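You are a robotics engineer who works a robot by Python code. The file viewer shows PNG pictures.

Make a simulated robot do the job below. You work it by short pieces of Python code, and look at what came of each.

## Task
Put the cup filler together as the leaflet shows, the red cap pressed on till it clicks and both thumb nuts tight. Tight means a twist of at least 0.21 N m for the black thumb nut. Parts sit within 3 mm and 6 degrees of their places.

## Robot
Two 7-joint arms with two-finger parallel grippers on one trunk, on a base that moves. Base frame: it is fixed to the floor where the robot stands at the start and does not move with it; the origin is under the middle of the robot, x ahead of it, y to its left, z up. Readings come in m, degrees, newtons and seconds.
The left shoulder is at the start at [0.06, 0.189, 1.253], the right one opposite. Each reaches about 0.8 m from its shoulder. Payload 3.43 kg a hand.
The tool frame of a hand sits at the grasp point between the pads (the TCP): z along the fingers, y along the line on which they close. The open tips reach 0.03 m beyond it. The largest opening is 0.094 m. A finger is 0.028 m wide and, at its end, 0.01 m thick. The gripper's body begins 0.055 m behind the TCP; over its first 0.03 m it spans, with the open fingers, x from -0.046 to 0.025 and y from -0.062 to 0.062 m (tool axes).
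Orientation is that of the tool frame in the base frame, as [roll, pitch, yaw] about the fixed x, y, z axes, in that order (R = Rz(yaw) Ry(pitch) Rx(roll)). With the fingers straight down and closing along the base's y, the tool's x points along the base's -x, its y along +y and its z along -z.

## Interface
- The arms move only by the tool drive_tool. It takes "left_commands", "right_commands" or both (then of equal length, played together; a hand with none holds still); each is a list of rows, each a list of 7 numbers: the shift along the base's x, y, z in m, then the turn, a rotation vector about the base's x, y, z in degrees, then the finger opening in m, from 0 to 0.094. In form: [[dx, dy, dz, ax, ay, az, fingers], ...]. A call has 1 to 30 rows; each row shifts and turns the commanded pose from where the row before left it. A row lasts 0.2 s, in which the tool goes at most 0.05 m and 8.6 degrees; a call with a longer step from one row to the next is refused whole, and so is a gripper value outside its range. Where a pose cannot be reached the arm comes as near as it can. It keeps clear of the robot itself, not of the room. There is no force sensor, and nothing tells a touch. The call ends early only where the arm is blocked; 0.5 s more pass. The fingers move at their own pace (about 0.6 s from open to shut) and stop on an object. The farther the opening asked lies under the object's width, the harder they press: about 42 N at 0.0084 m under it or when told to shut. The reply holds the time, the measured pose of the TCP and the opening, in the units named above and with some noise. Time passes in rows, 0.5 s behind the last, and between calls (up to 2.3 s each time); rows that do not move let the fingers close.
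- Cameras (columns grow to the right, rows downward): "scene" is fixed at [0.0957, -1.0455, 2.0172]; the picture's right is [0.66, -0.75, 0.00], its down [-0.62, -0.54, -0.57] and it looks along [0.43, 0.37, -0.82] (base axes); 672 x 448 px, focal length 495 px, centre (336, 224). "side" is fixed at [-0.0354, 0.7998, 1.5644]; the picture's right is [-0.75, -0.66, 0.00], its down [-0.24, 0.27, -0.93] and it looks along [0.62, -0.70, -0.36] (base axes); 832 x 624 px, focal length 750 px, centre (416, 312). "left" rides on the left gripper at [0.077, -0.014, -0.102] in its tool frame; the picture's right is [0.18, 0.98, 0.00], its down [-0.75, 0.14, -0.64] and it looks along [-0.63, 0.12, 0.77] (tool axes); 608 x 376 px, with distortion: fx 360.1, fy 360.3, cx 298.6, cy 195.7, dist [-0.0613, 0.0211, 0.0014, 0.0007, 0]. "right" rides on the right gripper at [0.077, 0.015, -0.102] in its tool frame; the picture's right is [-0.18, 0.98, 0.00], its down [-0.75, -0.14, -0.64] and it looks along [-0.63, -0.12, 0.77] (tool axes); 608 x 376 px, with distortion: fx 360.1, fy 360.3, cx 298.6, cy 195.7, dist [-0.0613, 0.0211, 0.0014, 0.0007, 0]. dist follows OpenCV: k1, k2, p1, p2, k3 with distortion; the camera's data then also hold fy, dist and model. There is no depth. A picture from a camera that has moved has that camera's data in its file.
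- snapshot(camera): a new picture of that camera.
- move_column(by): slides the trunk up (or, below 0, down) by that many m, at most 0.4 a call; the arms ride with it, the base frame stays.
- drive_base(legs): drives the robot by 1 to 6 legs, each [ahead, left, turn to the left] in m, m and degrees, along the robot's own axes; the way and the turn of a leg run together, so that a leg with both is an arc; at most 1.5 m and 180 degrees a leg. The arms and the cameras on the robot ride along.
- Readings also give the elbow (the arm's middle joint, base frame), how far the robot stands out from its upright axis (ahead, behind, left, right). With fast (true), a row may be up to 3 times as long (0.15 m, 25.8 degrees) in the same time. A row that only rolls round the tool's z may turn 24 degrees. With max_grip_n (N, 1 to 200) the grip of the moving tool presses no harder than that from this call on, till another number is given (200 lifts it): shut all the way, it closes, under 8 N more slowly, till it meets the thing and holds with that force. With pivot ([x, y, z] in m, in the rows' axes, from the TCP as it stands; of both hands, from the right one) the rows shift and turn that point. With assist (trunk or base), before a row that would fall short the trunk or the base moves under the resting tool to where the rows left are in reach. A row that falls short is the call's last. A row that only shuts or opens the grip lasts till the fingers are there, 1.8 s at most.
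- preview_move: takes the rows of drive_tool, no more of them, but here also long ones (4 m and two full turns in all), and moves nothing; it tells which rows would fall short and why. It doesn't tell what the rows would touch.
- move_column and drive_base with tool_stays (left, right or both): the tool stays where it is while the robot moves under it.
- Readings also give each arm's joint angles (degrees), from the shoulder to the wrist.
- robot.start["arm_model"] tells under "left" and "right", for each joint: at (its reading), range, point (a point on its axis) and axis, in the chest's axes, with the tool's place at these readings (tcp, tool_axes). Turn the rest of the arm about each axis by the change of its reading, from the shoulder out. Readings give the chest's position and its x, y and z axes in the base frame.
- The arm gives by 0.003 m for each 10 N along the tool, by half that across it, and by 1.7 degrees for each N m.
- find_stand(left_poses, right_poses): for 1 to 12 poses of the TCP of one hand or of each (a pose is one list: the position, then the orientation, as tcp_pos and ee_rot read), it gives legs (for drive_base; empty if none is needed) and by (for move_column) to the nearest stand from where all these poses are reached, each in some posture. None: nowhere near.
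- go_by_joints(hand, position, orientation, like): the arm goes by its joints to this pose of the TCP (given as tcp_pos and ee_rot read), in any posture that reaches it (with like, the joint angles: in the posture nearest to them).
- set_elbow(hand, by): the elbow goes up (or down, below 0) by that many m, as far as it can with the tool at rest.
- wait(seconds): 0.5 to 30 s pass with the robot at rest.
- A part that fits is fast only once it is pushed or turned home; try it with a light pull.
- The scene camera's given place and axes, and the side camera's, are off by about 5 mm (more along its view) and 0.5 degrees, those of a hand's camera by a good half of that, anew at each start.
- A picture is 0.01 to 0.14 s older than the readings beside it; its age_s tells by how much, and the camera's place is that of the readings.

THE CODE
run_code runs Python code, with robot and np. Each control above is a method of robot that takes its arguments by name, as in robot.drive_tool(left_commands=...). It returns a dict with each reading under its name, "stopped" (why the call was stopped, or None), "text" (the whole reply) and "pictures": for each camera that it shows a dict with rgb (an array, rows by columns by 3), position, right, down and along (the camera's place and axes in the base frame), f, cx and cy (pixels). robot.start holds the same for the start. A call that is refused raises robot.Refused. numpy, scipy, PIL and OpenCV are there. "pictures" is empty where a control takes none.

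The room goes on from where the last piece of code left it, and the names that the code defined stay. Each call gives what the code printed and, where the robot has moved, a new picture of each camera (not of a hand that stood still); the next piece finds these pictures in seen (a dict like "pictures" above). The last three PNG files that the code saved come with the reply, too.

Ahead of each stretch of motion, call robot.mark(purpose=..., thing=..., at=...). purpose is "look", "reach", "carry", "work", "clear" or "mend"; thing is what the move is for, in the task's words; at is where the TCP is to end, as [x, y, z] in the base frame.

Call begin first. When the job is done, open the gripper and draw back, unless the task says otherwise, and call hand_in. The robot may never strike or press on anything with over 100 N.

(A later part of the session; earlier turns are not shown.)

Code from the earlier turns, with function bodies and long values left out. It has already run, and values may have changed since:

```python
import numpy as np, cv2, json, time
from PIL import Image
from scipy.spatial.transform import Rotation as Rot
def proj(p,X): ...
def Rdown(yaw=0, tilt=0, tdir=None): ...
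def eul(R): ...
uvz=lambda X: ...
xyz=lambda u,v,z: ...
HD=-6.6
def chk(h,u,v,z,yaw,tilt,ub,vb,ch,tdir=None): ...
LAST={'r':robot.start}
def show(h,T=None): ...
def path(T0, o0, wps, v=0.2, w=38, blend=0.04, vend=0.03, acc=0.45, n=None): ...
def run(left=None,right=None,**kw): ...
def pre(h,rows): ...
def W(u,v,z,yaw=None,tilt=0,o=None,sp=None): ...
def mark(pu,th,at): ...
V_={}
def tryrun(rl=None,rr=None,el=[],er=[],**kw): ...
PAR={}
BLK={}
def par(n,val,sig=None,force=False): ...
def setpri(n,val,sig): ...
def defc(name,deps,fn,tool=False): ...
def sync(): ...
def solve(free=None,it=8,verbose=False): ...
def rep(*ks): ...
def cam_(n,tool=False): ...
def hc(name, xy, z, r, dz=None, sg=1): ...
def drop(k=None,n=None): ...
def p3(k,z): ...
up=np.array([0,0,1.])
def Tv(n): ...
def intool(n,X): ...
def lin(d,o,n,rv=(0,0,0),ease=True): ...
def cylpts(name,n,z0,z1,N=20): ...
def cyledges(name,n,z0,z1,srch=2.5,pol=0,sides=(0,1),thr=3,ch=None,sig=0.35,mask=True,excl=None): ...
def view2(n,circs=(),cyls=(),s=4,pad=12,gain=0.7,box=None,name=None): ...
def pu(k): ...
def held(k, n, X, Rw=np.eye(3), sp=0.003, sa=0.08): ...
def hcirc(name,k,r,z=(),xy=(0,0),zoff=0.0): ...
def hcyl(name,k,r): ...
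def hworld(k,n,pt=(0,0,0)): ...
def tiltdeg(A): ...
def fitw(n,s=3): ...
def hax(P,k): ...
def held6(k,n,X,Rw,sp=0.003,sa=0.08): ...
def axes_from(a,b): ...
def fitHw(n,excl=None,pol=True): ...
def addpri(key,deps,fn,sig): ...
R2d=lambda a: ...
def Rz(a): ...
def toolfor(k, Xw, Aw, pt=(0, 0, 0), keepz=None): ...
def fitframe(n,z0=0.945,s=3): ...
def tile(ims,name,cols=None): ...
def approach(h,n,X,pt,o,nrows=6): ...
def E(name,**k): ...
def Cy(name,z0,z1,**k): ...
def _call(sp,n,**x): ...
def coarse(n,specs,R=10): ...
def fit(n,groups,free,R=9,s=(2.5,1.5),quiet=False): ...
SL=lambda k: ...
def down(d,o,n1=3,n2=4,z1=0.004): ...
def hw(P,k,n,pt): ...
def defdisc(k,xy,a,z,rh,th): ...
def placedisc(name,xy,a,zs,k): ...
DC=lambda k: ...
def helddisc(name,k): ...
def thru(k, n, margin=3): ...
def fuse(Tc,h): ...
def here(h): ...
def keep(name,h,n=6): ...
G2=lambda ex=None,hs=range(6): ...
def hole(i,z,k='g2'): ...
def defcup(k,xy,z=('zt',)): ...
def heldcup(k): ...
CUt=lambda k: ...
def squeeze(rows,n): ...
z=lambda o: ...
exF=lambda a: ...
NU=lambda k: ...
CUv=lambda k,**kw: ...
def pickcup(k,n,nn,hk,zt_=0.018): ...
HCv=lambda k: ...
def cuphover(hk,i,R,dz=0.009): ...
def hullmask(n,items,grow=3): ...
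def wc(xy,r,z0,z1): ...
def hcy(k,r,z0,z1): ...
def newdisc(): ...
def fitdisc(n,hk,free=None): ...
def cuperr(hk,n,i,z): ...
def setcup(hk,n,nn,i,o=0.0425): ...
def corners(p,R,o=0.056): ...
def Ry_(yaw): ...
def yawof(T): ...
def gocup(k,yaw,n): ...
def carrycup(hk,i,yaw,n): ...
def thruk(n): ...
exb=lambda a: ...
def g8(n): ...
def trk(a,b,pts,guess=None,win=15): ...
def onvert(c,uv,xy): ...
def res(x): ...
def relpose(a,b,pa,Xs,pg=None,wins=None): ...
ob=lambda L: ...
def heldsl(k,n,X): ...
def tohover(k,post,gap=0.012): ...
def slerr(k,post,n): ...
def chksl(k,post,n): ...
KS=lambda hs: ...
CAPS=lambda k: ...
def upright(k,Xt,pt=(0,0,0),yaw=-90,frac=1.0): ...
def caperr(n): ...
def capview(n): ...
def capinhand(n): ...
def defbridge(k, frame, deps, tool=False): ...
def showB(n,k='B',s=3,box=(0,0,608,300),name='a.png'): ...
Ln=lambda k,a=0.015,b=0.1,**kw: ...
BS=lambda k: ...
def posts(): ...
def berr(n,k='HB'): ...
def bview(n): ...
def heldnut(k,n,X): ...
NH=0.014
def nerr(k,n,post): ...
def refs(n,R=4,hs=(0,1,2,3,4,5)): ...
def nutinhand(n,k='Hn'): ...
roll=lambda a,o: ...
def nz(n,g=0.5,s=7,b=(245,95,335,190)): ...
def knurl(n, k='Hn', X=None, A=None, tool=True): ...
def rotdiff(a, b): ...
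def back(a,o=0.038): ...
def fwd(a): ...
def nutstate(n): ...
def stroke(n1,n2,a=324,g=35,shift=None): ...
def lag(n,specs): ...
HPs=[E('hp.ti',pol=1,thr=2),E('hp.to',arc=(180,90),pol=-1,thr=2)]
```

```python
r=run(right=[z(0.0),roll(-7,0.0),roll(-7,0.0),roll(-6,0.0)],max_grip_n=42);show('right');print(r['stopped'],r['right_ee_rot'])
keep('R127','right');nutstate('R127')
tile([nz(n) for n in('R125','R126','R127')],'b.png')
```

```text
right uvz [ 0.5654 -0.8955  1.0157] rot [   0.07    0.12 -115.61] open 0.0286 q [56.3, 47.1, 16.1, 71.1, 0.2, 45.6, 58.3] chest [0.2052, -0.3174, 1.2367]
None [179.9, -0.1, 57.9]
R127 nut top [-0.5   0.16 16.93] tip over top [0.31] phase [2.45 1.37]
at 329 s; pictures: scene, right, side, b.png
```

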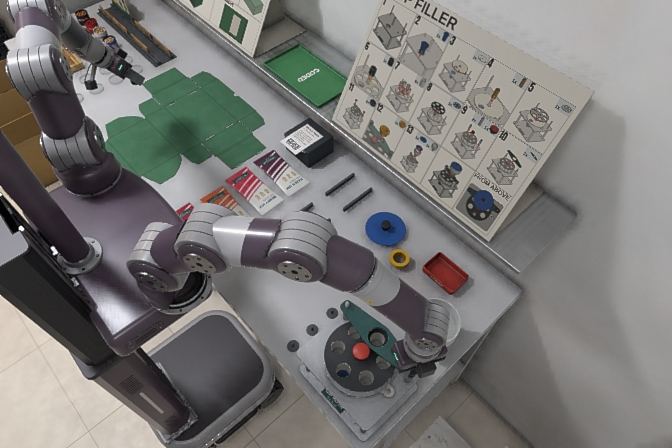

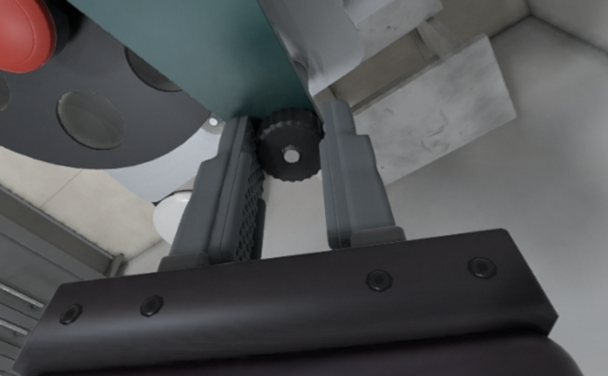

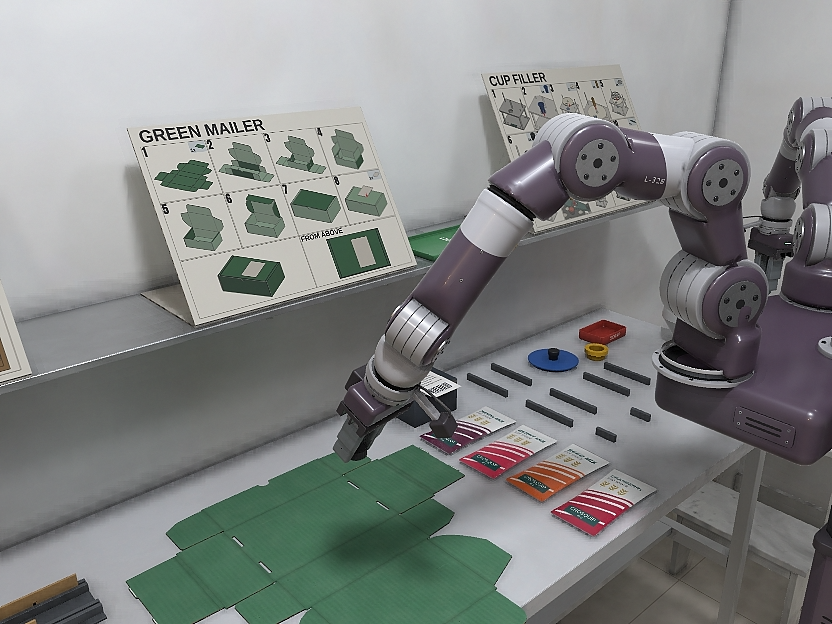

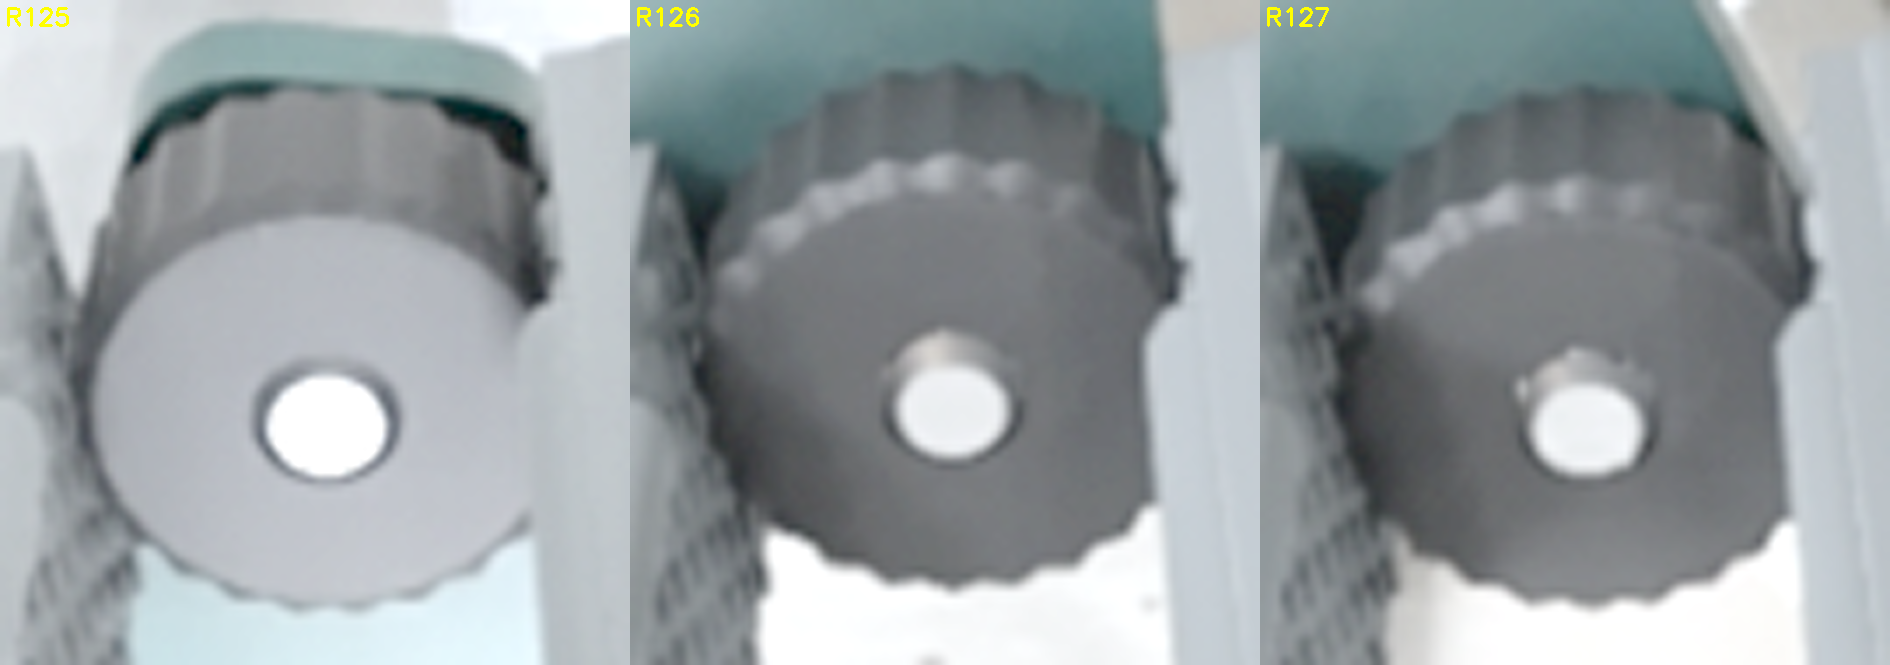

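```python
mark('clear','thumb nut',Tv('R127')[:3,3]+up*0.05)
r=run(right=[z(0.04)]);show('right')
keep('R128','right')
keep('L18','left');show('left')
for n in('L14','L15','L16','L17'): print(n,uvz(Tv(n)[:3,3]),V_[n]['open'],np.round(Tv(n)[:3,:3].T@up,4))
print([k for k in BLK if k[0].startswith('nut2')]);rep('nut2','cal.left')
X=np.r_[PAR['nut2'],0.8136];print(intool('L15',X))
held('Hl2','L15',X,np.eye(3),0.003,0.01);hcirc('Hl2.ti','Hl2','nut.ri');hcirc('Hl2.to','Hl2','nut.rf');par('nut.rk',np.array([0.0146]),[0.0002]);hcirc('Hl2.b','Hl2','nut.rk',zoff=-0.014)
ims=[]
for n in('L15','L16','L18'):
    view2(n,['Hl2.ti','Hl2.to','Hl2.b'],[],s=6,box=(255,75,360,175),name='t.png',gain=0.5);ims.append(np.array(Image.open('t.png').convert('RGB')))
tile(ims,'a.png')
```

```text
right uvz [ 0.5638 -0.895   1.0164] rot [   0.01    0.06 -116.29] open 0.0398 q [56.4, 47.2, 16.0, 71.0, 0.2, 45.8, 58.8] chest [0.205, -0.3173, 1.2368]
left uvz [0.5799 0.2702 1.0475] rot [  0.09 -30.34   9.71] open 0.0282 q [64.8, 16.6, 50.4, 75.8, 55.2, 29.9, -101.4] chest [0.205, -0.3173, 1.2368]
L14 [0.8951 0.0437 0.8651] 0.0504 [-0.5015  0.0032 -0.8651]
L15 [0.9252 0.0401 0.8335] 0.0504 [-0.4973 -0.0003 -0.8676]
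L16 [0.9263 0.0396 0.835 ] 0.0282 [-0.4967 -0.0023 -0.8679]
L17 [0.5796 0.2701 1.0219] 0.0282 [-0.5045  0.0023 -0.8634]
[('nut2.ti', 'R3'), ('nut2.to', 'R3'), ('nut2.to', 'L1'), ('nut2.b', 'L1'), ('nut2.to', 'L2'), ('nut2.b', 'L2'), ('nut2.to', 'D0'), ('nut2.b', 'D0'), ('nut2.ti', 'L14'), ('nut2.to', 'L14'), ('nut2.b', 'L14'), ('nut2.ti', 'L15'), ('nut2.to', 'L15'), ('nut2.b', 'L15')]
nut2 [931.22 -68.61] +- [0.45 0.3 ]
cal.left [-2.42 -0.37 -1.88 -4.02  4.6  -1.24] +- [0.13 0.18 0.21 0.77 0.84 0.61]
[ 0.0031 -0.0002  0.0212]
at 330 s; pictures: scene, right, side, t.png, a.png
```

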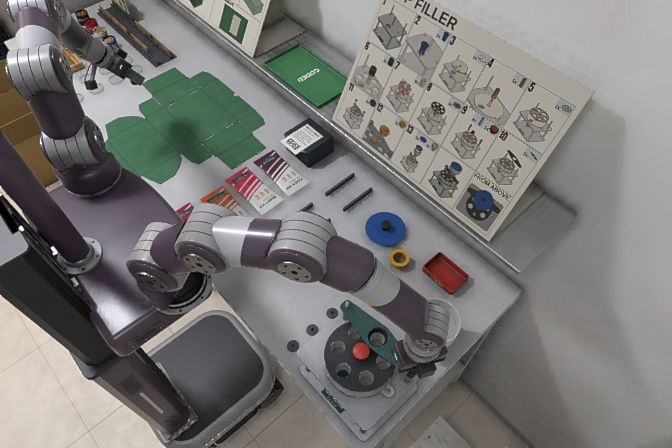

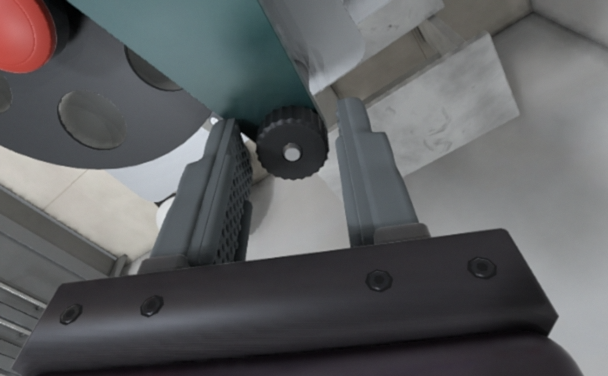

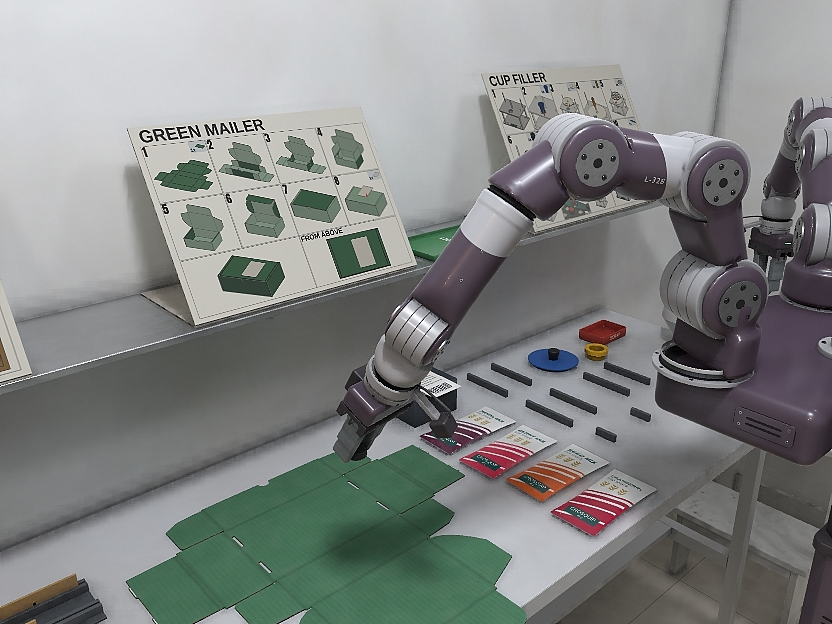

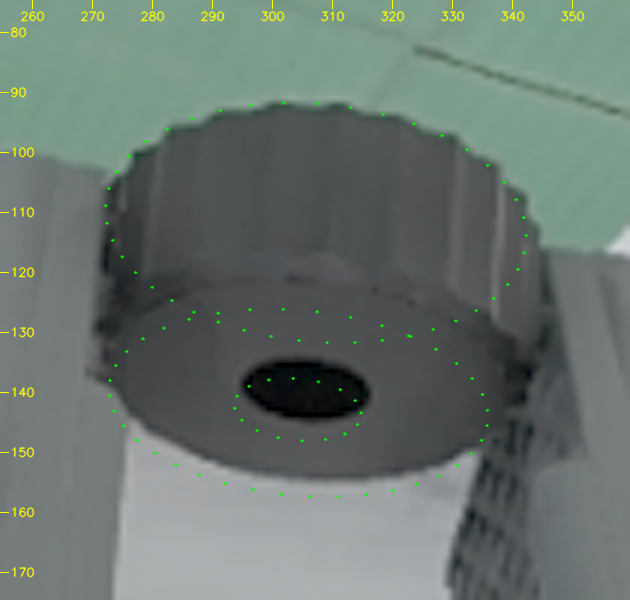

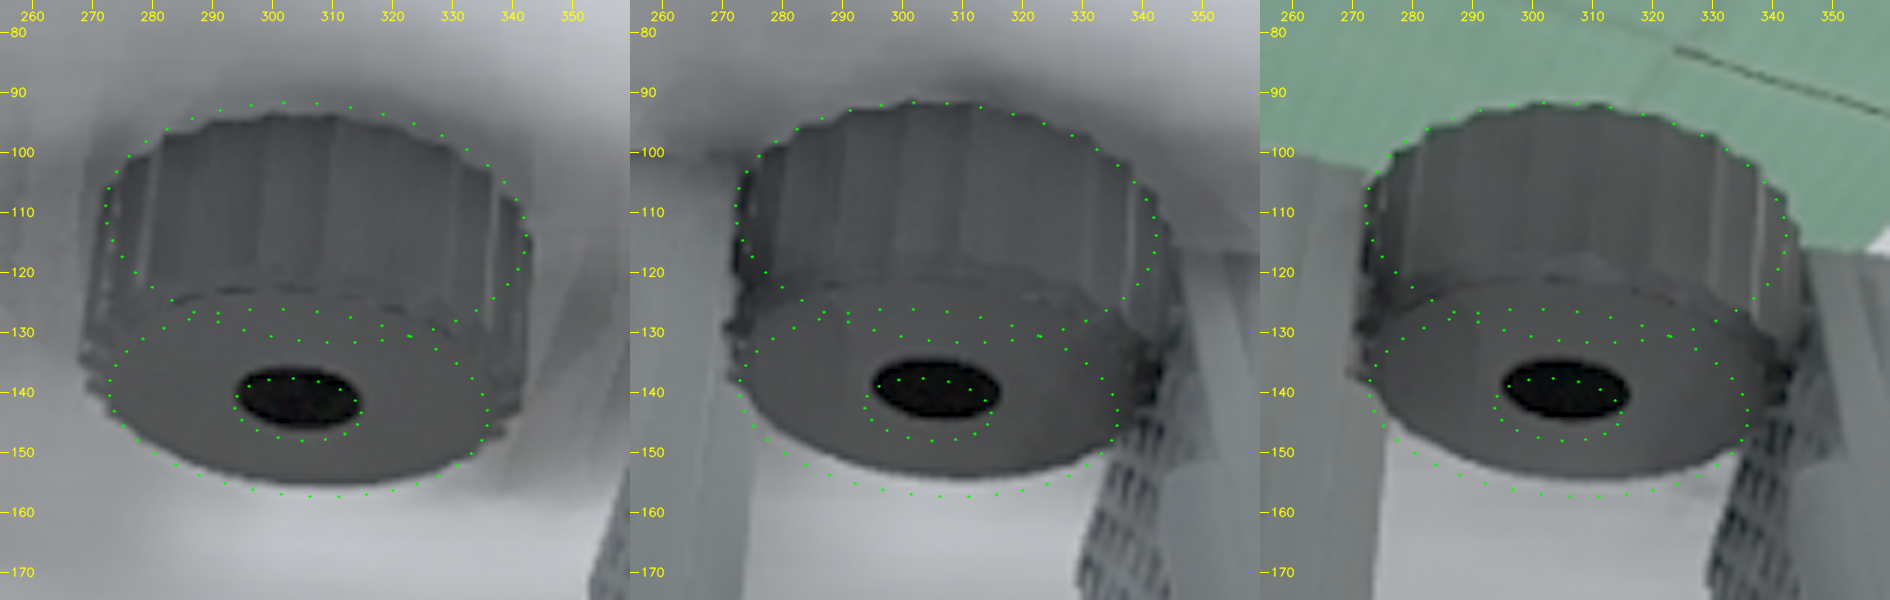

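```python
drop('nut2.to');drop('nut2.b');drop('nut2.ti')
par('n2.z',np.array([0.8136]),[0.0008]);setpri('nut.rf',np.array([0.0127]),[0.001]);setpri('nut.rk',np.array([0.0146]),[0.001]);par('nut.hk',np.array([-0.013]),[0.001])
def defnut(k,zk):
    hc(k+'.ti',k,zk,'nut.ri');hc(k+'.to',k,zk,'nut.rf')
    defc(k+'.b',[k,zk,'nut.hk','nut.rk'],lambda P:(np.r_[P[k],P[zk][0]+P['nut.hk'][0]],P['nut.rk'][0],None))
defnut('nut1','n1.z');defnut('nut2','n2.z')
hcirc('Hl2.b','Hl2','nut.rk','nut.hk')
frn=['nut1','n1.z','nut.rf','nut.rk','nut.hk','nut.ri','vd.R108','vd.R109']
for n in('R108','R109'): fit(n,[[E('nut1.ti',pol=1,thr=1),E('nut1.to',arc=(0,50),pol=1,thr=1),E('nut1.b',arc=(0,65),pol=1,thr=2,sig=0.6)]],frn,R=1,s=(2.5,2))
rep('nut.rf','nut.rk','nut.hk','nut.ri','n1.z')
frl=['nut2','n2.z','vd.L14','vd.L15']
for n in('L15','L14'): fit(n,[[E('nut2.ti',pol=1,thr=1),E('nut2.to',arc=(180,45),pol=1,thr=2),E('nut2.b',arc=(0,80),pol=1,thr=2,sig=0.6)]],frl,R=3)
solve(frn+frl);rep('nut.rf','nut.rk','nut.hk','nut.ri','n1.z','n2.z')
X=p3('nut2',PAR['n2.z'][0]);print(intool('L15',X),intool('L16',X))
held('Hl2','L16',X,np.eye(3),0.0008,0.006)
for n in('L16','L18'): fit(n,[[E('Hl2.ti',pol=1,thr=1),E('Hl2.to',arc=(180,45),pol=1,thr=2),E('Hl2.b',arc=(0,60),pol=1,thr=2,sig=0.6)]],['Hl2'],R=3)
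rep('Hl2')
view2('L15',['nut2.ti','nut2.to','nut2.b'],[],s=8,box=(255,75,360,175),name='a.png',gain=0.5)
view2('R109',['nut1.ti','nut1.to','nut1.b'],[],s=8,box=(240,90,340,190),name='b.png',gain=0.5)
```

```text
R108 [[0.0, 0.0]] {'nut1.ti': (26, 0.15), 'nut1.to': (22, 0.21), 'nut1.b': (32, 0.53)}
R109 [[0.0, 0.0]] {'nut1.ti': (33, 0.11), 'nut1.to': (28, 0.28), 'nut1.b': (35, 0.42)}
nut.rf [13.27] +- [0.11]
nut.rk [14.56] +- [0.23]
nut.hk [-12.2] +- [0.58]
nut.ri [4.26] +- [0.03]
n1.z [813.57] +- [0.86]
L15 [[0.0, -2.0]] {'nut2.ti': (33, 0.19), 'nut2.to': (25, 0.12), 'nut2.b': (48, 0.44)}
L14 [[1.0, -1.0]] {'nut2.ti': (25, 0.16), 'nut2.to': (19, 0.12), 'nut2.b': (37, 0.32)}
nut.rf [13.23] +- [0.09]
nut.rk [14.6] +- [0.14]
nut.hk [-12.08] +- [0.24]
nut.ri [4.27] +- [0.03]
n1.z [813.64] +- [0.78]
n2.z [813.85] +- [0.57]
[ 0.0043 -0.0004  0.0208] [0.0054 0.0002 0.0212]
L16 [[-0.5, 1.0]] {'Hl2.ti': (33, 0.16), 'Hl2.to': (25, 0.06), 'Hl2.b': (35, 0.34)}
L18 [[0.0, 0.0]] {'Hl2.ti': (33, 0.15), 'Hl2.to': (25, 0.12), 'Hl2.b': (35, 0.35)}
Hl2 [ 5.11 -0.04 20.68 -0.55 -0.8 ] +- [0.21 0.07 0.37 4.71 4.15]
at 330 s; pictures: a.png, b.png
```

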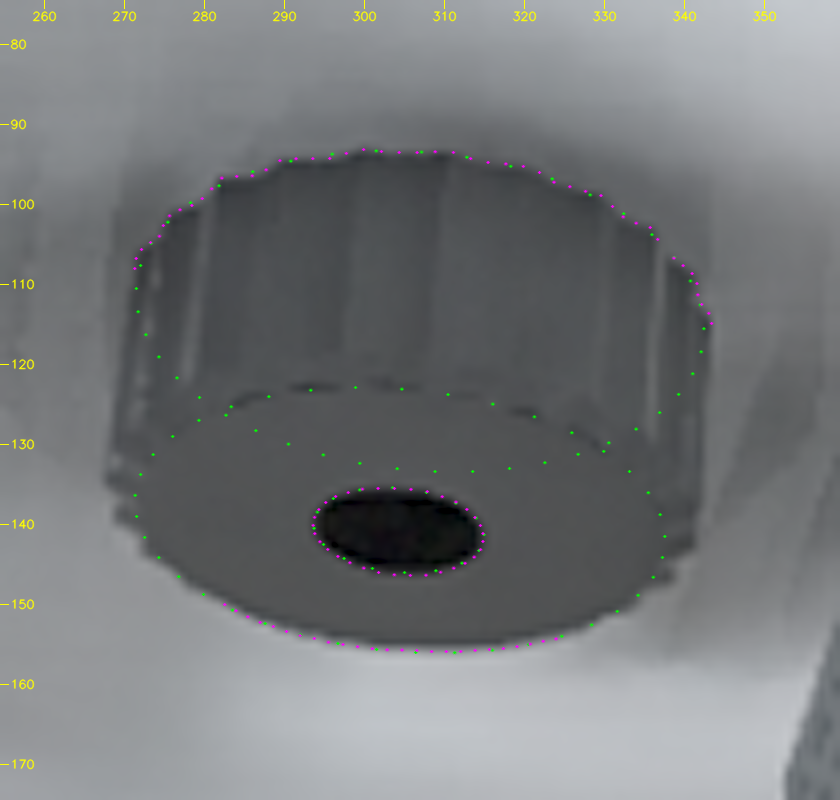

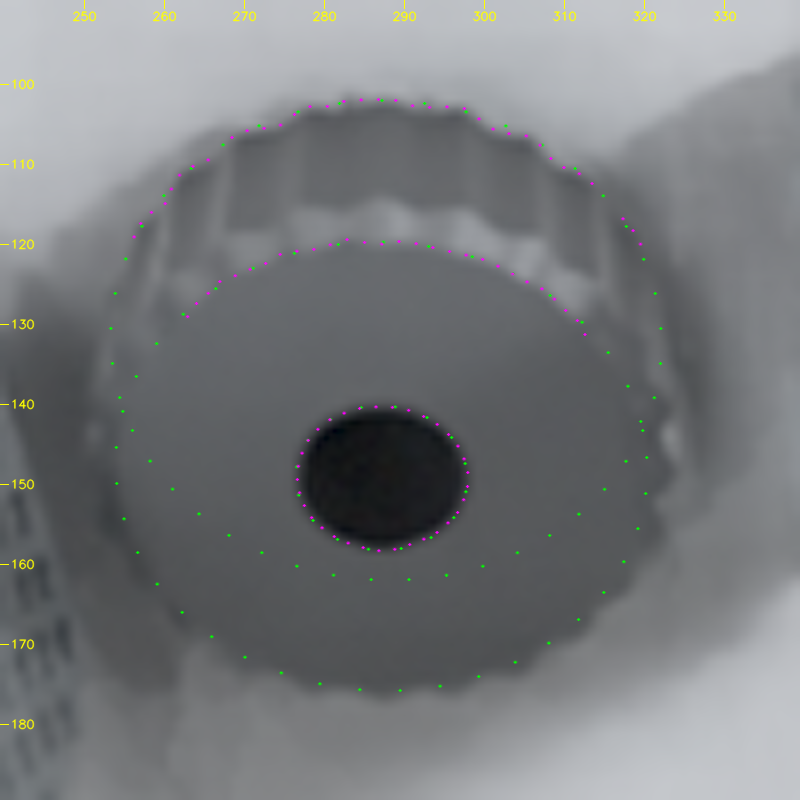

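```python
def leftpose(gap,yaw=-90):
    A=hax(PAR,'Hl2');R0=Rdown(yaw+HD,30);ax=np.cross(R0@A[:,2],up);R=Rot.from_rotvec(ax).as_matrix()@R0
    return np.r_[PAR['pL'],PAR['zd'][0]+PAR['post.h'][0]+gap]-R@(PAR['Hl2'][:3]+A@np.array([0,0,-NH])),R
PL,RL=leftpose(0.010);print(uvz(PL),eul(RL))
TL=here('left')
def lpath(PL,RL): return path(TL,0.0,[W(0.66,0.03,1.07,-25,30,0.0),W(0.68,-0.33,1.08,-65,30,0.0),W(0.59,-0.60,1.075,-86,30,0.0),(PL+up*0.02,RL,0.0),(PL,RL,0.0)],v=0.25,w=38,blend=0.08)
rl=lpath(PL,RL);print(len(rl))
print(pre('left',rl))
for (u,v,zz,yw) in [(0.68,-0.33,1.08,-65),(0.59,-0.6,1.075,-86),(*uvz(PL),-90)]: print(chk('left',u,v,zz,yw,30,0.241,-0.296,1.237))
print(LAST['r']['right_elbow'],uvz(LAST['r']['right_elbow']))
```

```text
[ 0.5646 -0.6897  1.0437] [-179.8715   29.7286   83.464 ]
23
every row is in reach
([-21, 1, 60, 78, 50, 27, -87], np.float64(0.0), 'elb', array([ 0.45, -0.16,  1.44]), 'wr', array([ 0.64, -0.24,  1.26]))
([-54, 35, 34, 60, 33, 29, -57], np.float64(0.0), 'elb', array([ 0.45, -0.31,  1.39]), 'wr', array([ 0.58, -0.5 ,  1.25]))
([-61, 59, 15, 46, 25, 35, -46], np.float64(0.0), 'elb', array([ 0.44, -0.37,  1.33]), 'wr', array([ 0.56, -0.59,  1.22]))
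[0.3598, -0.7604, 1.3866] [ 0.4448 -0.714   1.3866]
at 330 s; pictures: scene, side
```

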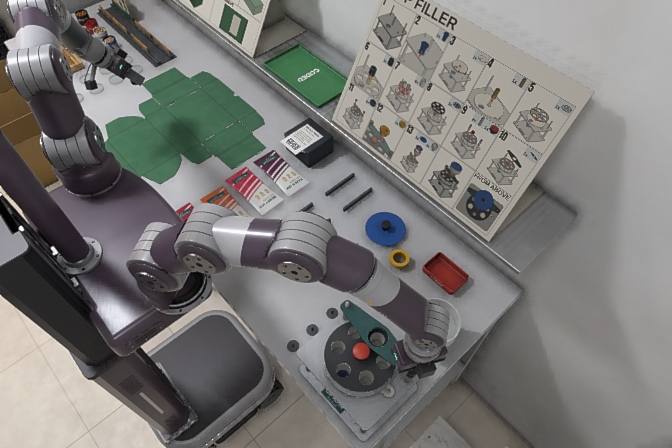

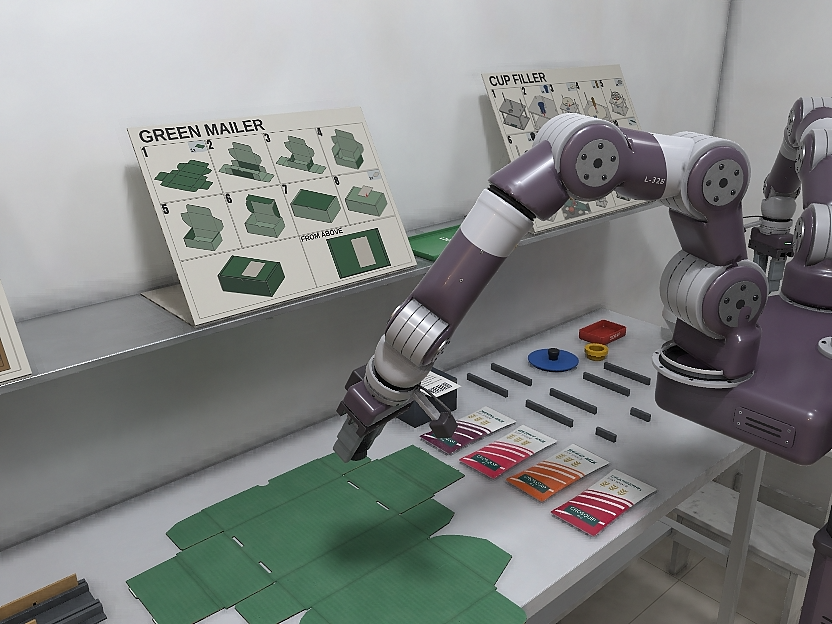

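```python
cR=cam_('R128');TR=Tv('R128')
def simcam(T):
    c=dict(cR);M=T@np.linalg.inv(TR)
    c['position']=M[:3,:3]@np.array(cR['position'])+M[:3,3]
    for k in('right','down','along'): c[k]=M[:3,:3]@np.array(cR[k])
    return c
Xn=np.r_[PAR['pL'],1.008]
for (u,v,zz) in[(0.565,-0.895,1.05),(0.565,-0.895,1.075),(0.52,-0.88,1.075),(0.47,-0.86,1.075)]:
    out=[]
    for yw in range(-30,130,15):
        T=np.eye(4);T[:3,3]=xyz(u,v,zz);T[:3,:3]=Ry_(yw);c=simcam(T);q=np.ravel(proj(c,np.array([Xn])))
        if (Xn-c['position'])@c['along']>0 and 0<q[0]<608 and 0<q[1]<376: out.append((yw,int(q[0]),int(q[1])))
    print((u,v,zz),out)
```

```text
(0.565, -0.895, 1.05) [(45, 539, 274), (60, 471, 307), (75, 405, 329), (90, 340, 340), (105, 276, 342), (120, 211, 335)]
(0.565, -0.895, 1.075) [(30, 586, 197), (45, 522, 246), (60, 459, 280), (75, 398, 301), (90, 337, 312), (105, 277, 314), (120, 216, 307)]
(0.52, -0.88, 1.075) [(15, 580, 188), (30, 519, 238), (45, 459, 272), (60, 400, 294), (75, 341, 305), (90, 282, 308), (105, 224, 302), (120, 164, 287)]
(0.47, -0.86, 1.075) [(0, 575, 193), (15, 514, 241), (30, 454, 274), (45, 395, 295), (60, 336, 306), (75, 277, 308), (90, 219, 301), (105, 159, 285), (120, 99, 258)]
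at 330 s; pictures: none, as the robot has not moved
```

```python
TRr=here('right');p0=TRr[:3,3]
rr=lin(up*0.03,0.04,3,ease=False)
T1=TRr.copy();T1[:3,3]+=up*0.03
rr+=path(T1,0.04,[(p0+up*0.045,Ry_(-100),0.04),W(0.555,-0.89,1.068,-40,0,0.042),W(0.54,-0.885,1.072,25,0,0.044)],v=0.1,w=40,blend=0.005)
PL,RL=leftpose(0.034)
rl=path(TL,0.0,[W(0.66,0.03,1.07,-25,30,0.0),W(0.68,-0.33,1.085,-65,30,0.0),W(0.59,-0.60,1.085,-86,30,0.0),(PL,RL,0.0)],v=0.25,w=38,blend=0.08)
print(len(rr),len(rl))
n=max(len(rr),len(rl));rr+=[z(0.044)]*(n-len(rr));rl=[z(0.0)]*(n-len(rl))+rl
mark('carry','thumb nut',PL-up*0.045)
tryrun(rl,rr,max_grip_n=25)
keep('L19','left');keep('R129','right')
view2('L19',['Hl2.ti','Hl2.b','pL.t','pR.t','K.rim','B2.c','B2.L','hp.ti']+['K.h%d'%i for i in range(6)],[],s=3,box=(0,0,608,300),name='a.png')
view2('R129',['pL.t','pR.t','K.rim','B2.c','B2.L','hp.ti']+['K.h%d'%i for i in range(6)],[],s=3,box=(0,0,608,300),name='b.png')
```

```text
22 23
left uvz [ 0.5647 -0.6906  1.0685] rot [ -0.   -29.55 -89.88] open 0.0282 q [-60.8, 57.5, 12.1, 49.0, 23.0, 36.9, -43.9] chest [0.2055, -0.3205, 1.2393]
right uvz [ 0.5414 -0.8854  1.0723] rot [ 0.42 -0.05 24.71] open 0.0438 q [57.9, 35.9, 19.4, 75.6, 0.0, 49.3, -83.6] chest [0.2055, -0.3205, 1.2393]
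at 336 s; pictures: scene, right, left, side, a.png, b.png
```

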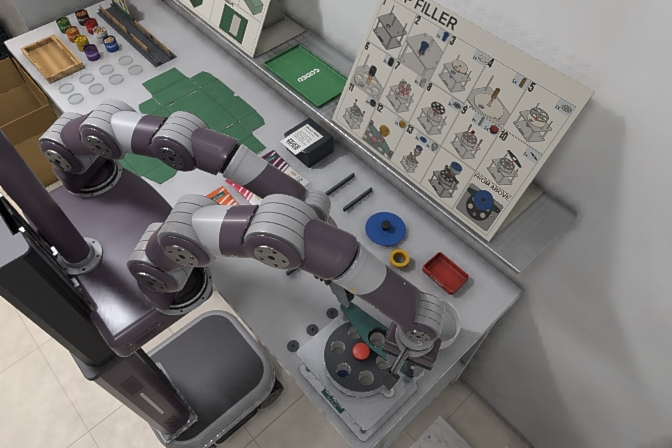

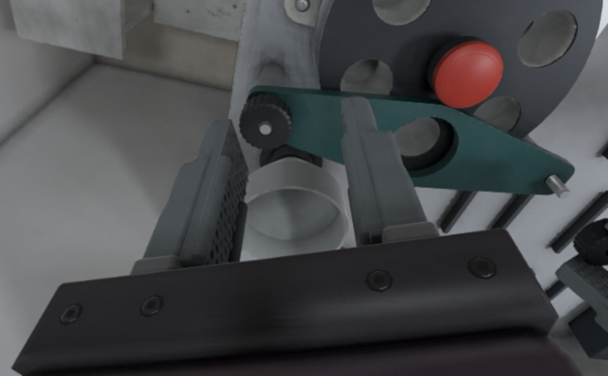

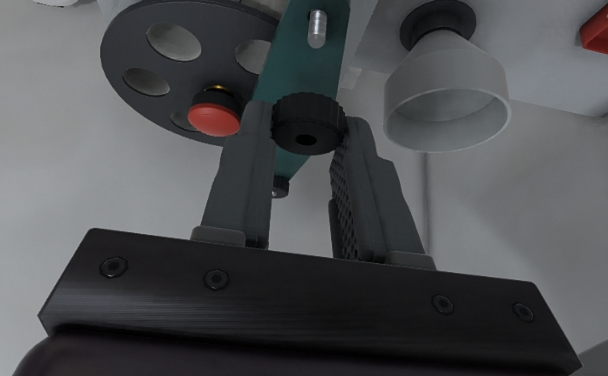

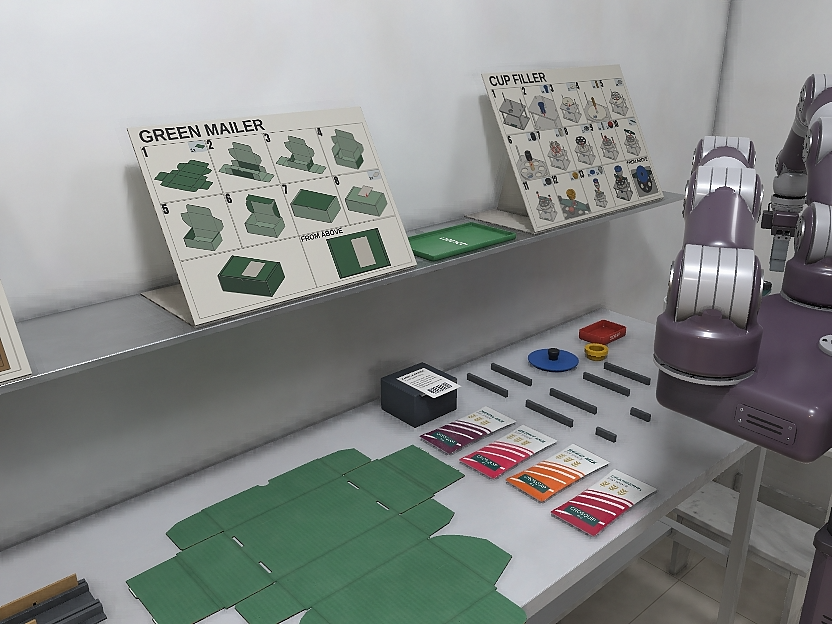

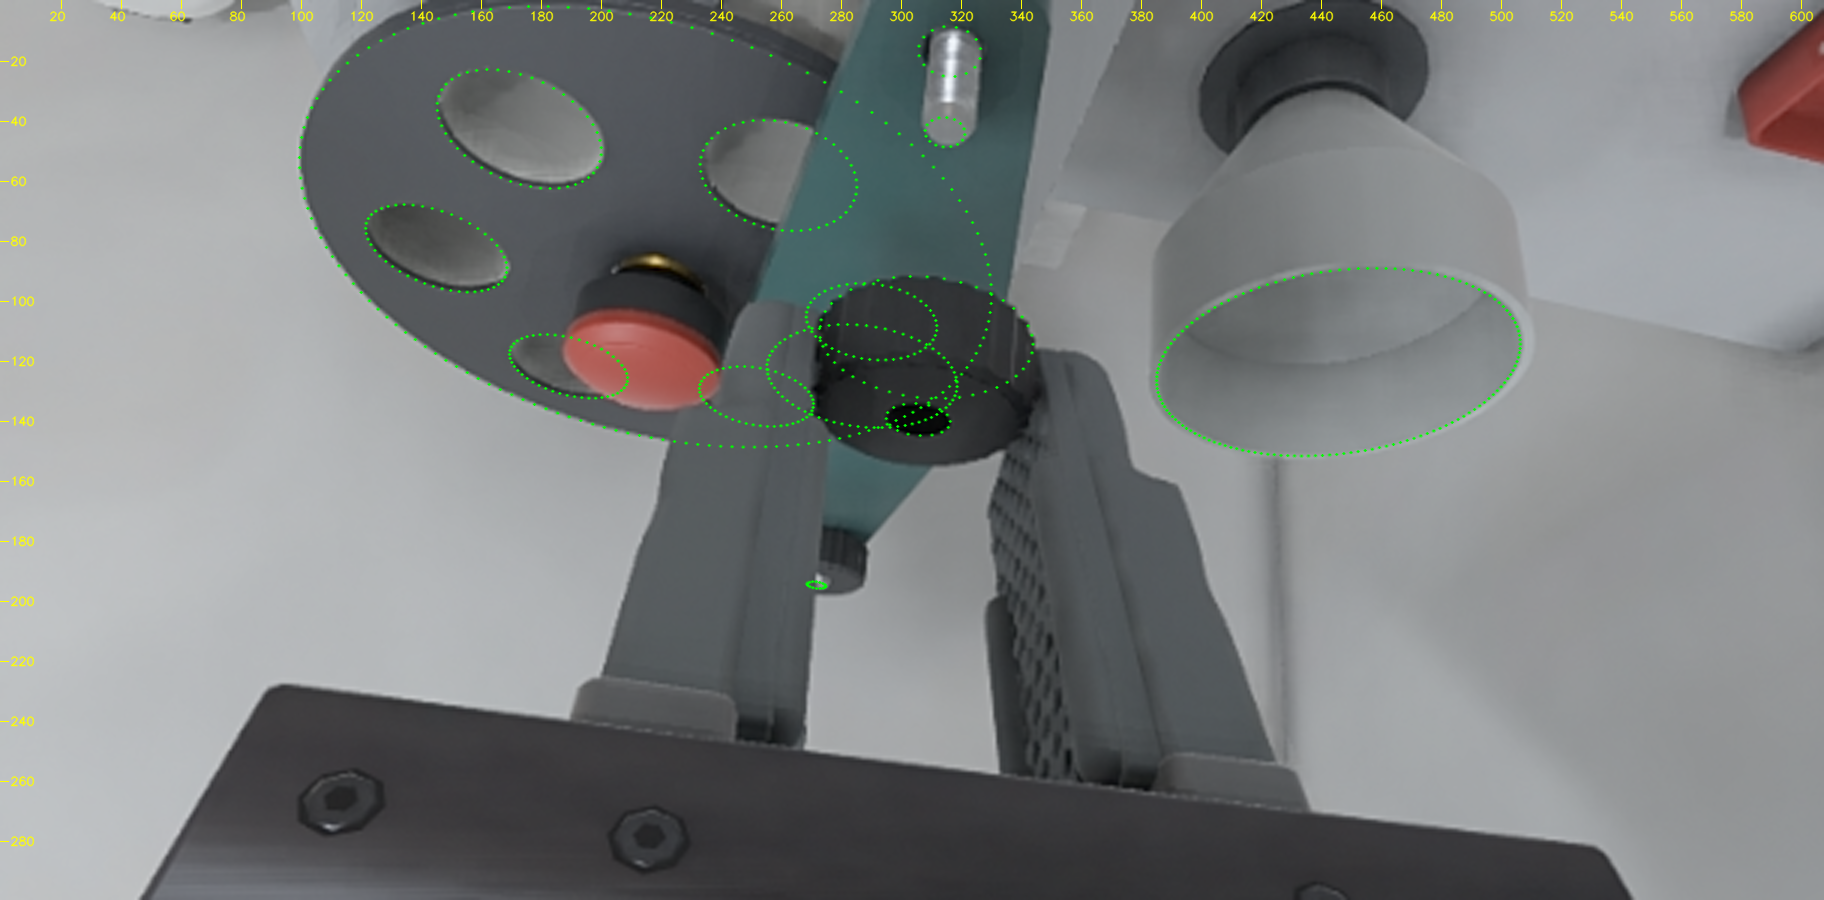

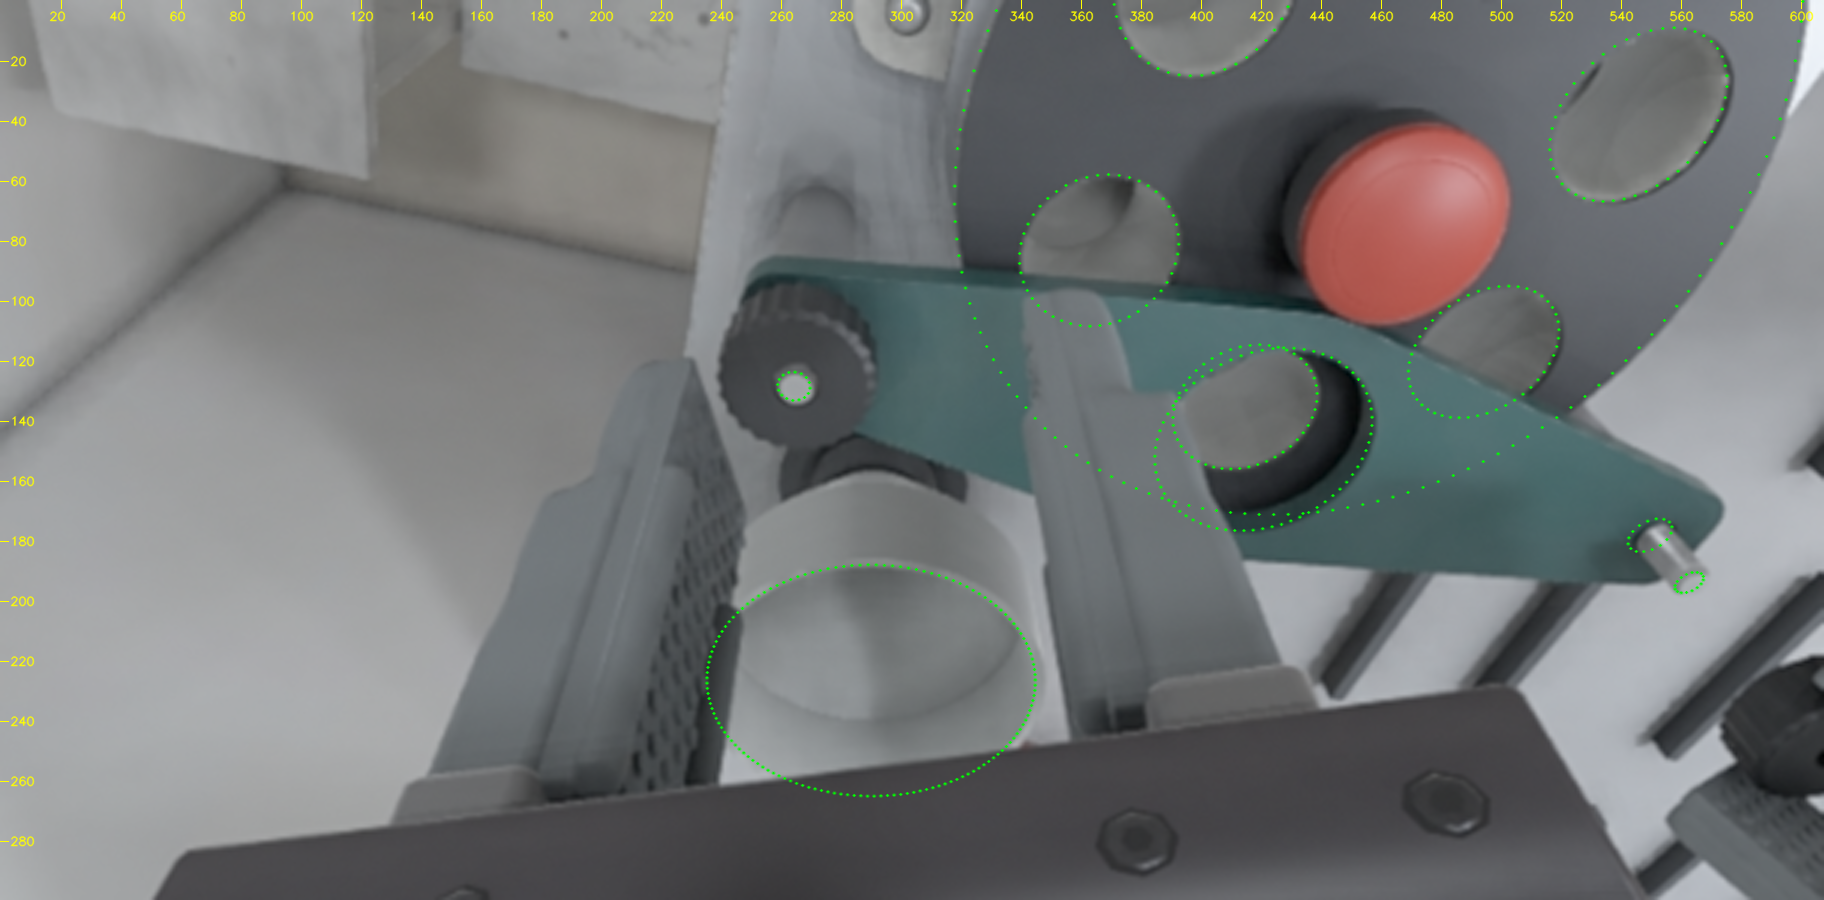

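```python
import inspect
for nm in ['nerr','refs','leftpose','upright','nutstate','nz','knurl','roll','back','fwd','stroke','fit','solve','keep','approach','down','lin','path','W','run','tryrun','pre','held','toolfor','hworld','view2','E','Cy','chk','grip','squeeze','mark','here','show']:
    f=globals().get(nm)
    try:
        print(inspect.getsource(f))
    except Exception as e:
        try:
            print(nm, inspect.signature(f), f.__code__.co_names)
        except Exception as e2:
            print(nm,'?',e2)
```

```text
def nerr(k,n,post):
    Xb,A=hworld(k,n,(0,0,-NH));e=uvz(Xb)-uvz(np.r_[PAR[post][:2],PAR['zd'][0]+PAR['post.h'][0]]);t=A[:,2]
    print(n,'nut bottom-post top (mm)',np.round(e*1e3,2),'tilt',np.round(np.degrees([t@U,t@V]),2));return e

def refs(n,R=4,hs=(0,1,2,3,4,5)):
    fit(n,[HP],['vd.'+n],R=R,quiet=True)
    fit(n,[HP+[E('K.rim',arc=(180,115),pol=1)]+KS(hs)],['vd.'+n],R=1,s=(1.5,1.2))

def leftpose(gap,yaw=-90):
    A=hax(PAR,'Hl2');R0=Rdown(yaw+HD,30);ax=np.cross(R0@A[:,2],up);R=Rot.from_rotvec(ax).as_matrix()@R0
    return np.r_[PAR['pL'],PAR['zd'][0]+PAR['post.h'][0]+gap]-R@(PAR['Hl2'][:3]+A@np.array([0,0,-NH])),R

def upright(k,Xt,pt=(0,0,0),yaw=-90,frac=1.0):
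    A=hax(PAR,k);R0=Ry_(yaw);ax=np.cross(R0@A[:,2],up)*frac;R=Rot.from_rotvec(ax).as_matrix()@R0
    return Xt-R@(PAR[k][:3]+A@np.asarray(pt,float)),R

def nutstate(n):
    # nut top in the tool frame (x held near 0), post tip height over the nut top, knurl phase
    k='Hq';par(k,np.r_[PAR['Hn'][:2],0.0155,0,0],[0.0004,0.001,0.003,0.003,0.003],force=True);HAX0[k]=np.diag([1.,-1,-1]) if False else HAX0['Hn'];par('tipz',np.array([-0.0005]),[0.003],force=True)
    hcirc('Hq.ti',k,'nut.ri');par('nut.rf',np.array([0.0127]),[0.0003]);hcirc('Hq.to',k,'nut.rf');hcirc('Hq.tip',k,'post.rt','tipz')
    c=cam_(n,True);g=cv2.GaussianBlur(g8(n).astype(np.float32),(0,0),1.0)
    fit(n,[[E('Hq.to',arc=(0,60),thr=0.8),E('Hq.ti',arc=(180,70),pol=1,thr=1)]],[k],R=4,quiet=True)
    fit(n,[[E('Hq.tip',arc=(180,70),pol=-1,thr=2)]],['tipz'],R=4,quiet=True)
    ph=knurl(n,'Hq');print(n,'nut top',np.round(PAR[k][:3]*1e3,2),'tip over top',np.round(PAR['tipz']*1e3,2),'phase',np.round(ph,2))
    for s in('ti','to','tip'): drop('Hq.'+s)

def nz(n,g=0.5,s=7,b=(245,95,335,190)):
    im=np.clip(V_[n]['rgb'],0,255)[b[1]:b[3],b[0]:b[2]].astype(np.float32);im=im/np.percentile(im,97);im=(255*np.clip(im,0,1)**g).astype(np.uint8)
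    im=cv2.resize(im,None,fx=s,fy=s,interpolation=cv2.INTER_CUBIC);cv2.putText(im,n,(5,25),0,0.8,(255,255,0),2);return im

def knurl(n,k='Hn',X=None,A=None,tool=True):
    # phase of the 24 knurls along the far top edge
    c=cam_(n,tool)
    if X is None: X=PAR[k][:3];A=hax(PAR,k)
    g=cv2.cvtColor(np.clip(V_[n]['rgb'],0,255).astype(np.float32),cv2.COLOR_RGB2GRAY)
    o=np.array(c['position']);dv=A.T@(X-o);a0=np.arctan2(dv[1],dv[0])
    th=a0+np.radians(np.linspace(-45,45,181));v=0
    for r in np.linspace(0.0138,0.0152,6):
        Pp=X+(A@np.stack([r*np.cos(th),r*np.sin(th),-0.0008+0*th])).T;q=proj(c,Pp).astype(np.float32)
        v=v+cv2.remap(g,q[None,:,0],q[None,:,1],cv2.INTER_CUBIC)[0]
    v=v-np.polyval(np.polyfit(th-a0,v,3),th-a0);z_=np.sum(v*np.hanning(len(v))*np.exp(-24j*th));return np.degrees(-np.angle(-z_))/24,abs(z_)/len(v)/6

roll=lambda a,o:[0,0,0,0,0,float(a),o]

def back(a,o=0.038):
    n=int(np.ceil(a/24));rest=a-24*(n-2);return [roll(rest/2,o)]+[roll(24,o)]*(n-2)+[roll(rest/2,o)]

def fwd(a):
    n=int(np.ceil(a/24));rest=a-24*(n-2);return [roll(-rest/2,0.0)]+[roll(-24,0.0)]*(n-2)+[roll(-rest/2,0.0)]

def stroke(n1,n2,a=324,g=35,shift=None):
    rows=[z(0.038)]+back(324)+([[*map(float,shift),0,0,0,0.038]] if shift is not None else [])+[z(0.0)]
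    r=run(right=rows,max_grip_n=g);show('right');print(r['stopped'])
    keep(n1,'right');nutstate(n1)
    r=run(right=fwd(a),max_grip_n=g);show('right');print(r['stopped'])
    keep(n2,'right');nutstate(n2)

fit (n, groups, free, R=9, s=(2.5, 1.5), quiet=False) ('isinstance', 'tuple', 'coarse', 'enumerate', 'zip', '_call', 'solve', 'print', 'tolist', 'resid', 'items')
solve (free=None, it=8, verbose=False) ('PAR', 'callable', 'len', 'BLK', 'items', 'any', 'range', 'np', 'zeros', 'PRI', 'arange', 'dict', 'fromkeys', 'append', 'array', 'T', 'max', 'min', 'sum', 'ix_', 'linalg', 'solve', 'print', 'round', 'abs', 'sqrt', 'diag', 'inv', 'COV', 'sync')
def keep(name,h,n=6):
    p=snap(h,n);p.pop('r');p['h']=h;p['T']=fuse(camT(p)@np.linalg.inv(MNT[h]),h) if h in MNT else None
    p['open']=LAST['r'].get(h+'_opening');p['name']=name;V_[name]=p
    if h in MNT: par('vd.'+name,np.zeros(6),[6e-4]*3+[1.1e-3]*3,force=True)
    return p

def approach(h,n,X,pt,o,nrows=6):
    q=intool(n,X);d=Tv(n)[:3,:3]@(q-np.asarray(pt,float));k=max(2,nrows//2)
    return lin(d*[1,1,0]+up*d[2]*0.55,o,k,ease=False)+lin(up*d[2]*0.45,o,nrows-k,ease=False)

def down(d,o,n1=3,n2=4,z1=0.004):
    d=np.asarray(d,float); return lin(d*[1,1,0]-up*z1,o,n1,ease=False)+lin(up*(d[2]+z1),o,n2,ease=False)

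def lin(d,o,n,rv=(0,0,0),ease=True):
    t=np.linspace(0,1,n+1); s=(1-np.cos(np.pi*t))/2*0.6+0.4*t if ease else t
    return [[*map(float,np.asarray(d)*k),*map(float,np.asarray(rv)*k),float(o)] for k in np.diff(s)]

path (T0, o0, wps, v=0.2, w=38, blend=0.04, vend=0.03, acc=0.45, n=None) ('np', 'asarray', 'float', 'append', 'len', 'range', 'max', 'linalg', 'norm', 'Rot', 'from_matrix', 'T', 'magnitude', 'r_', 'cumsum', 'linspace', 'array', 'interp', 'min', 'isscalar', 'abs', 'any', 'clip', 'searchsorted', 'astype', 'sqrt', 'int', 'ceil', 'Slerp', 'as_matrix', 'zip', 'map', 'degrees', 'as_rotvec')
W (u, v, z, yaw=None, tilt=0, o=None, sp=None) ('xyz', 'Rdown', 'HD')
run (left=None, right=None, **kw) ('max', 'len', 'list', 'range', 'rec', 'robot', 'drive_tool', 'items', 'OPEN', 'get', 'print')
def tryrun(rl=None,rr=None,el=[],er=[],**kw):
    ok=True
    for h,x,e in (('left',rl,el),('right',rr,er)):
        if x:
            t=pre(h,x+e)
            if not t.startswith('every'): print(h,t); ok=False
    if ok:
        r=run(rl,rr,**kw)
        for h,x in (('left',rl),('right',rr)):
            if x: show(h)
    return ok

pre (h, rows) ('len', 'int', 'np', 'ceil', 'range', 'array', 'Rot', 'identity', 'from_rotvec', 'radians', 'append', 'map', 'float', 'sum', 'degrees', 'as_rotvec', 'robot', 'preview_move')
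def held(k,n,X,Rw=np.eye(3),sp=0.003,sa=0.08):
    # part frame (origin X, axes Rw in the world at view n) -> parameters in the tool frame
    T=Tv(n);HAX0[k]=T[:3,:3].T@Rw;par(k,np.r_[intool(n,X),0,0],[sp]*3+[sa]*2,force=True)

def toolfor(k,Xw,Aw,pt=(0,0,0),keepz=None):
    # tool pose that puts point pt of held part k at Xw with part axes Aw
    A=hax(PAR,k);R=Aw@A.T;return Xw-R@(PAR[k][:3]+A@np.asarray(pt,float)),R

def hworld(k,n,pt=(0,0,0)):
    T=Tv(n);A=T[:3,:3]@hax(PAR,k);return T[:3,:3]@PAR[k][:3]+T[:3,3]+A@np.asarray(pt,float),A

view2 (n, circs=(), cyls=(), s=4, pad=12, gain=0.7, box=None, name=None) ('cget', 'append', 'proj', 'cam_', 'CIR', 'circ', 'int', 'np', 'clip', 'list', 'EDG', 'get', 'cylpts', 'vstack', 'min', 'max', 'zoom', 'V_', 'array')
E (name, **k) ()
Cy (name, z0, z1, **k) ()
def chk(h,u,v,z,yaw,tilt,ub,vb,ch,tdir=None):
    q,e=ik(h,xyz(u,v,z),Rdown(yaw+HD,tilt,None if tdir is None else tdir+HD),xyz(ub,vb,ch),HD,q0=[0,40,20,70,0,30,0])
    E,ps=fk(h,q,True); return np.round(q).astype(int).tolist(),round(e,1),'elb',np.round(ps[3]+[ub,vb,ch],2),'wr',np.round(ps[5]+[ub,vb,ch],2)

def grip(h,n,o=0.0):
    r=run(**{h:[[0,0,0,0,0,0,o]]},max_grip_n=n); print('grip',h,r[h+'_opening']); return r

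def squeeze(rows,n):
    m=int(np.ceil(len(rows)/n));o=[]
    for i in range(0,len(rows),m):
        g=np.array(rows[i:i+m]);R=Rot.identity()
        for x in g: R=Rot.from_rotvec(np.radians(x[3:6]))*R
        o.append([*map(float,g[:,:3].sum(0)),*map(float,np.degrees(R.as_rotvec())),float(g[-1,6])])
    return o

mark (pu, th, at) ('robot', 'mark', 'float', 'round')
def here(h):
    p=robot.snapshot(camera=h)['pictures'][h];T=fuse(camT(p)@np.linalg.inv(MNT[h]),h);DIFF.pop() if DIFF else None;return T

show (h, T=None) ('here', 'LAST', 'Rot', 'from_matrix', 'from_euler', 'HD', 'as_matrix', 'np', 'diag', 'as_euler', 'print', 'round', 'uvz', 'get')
at 336 s; pictures: none, as the robot has not moved
```

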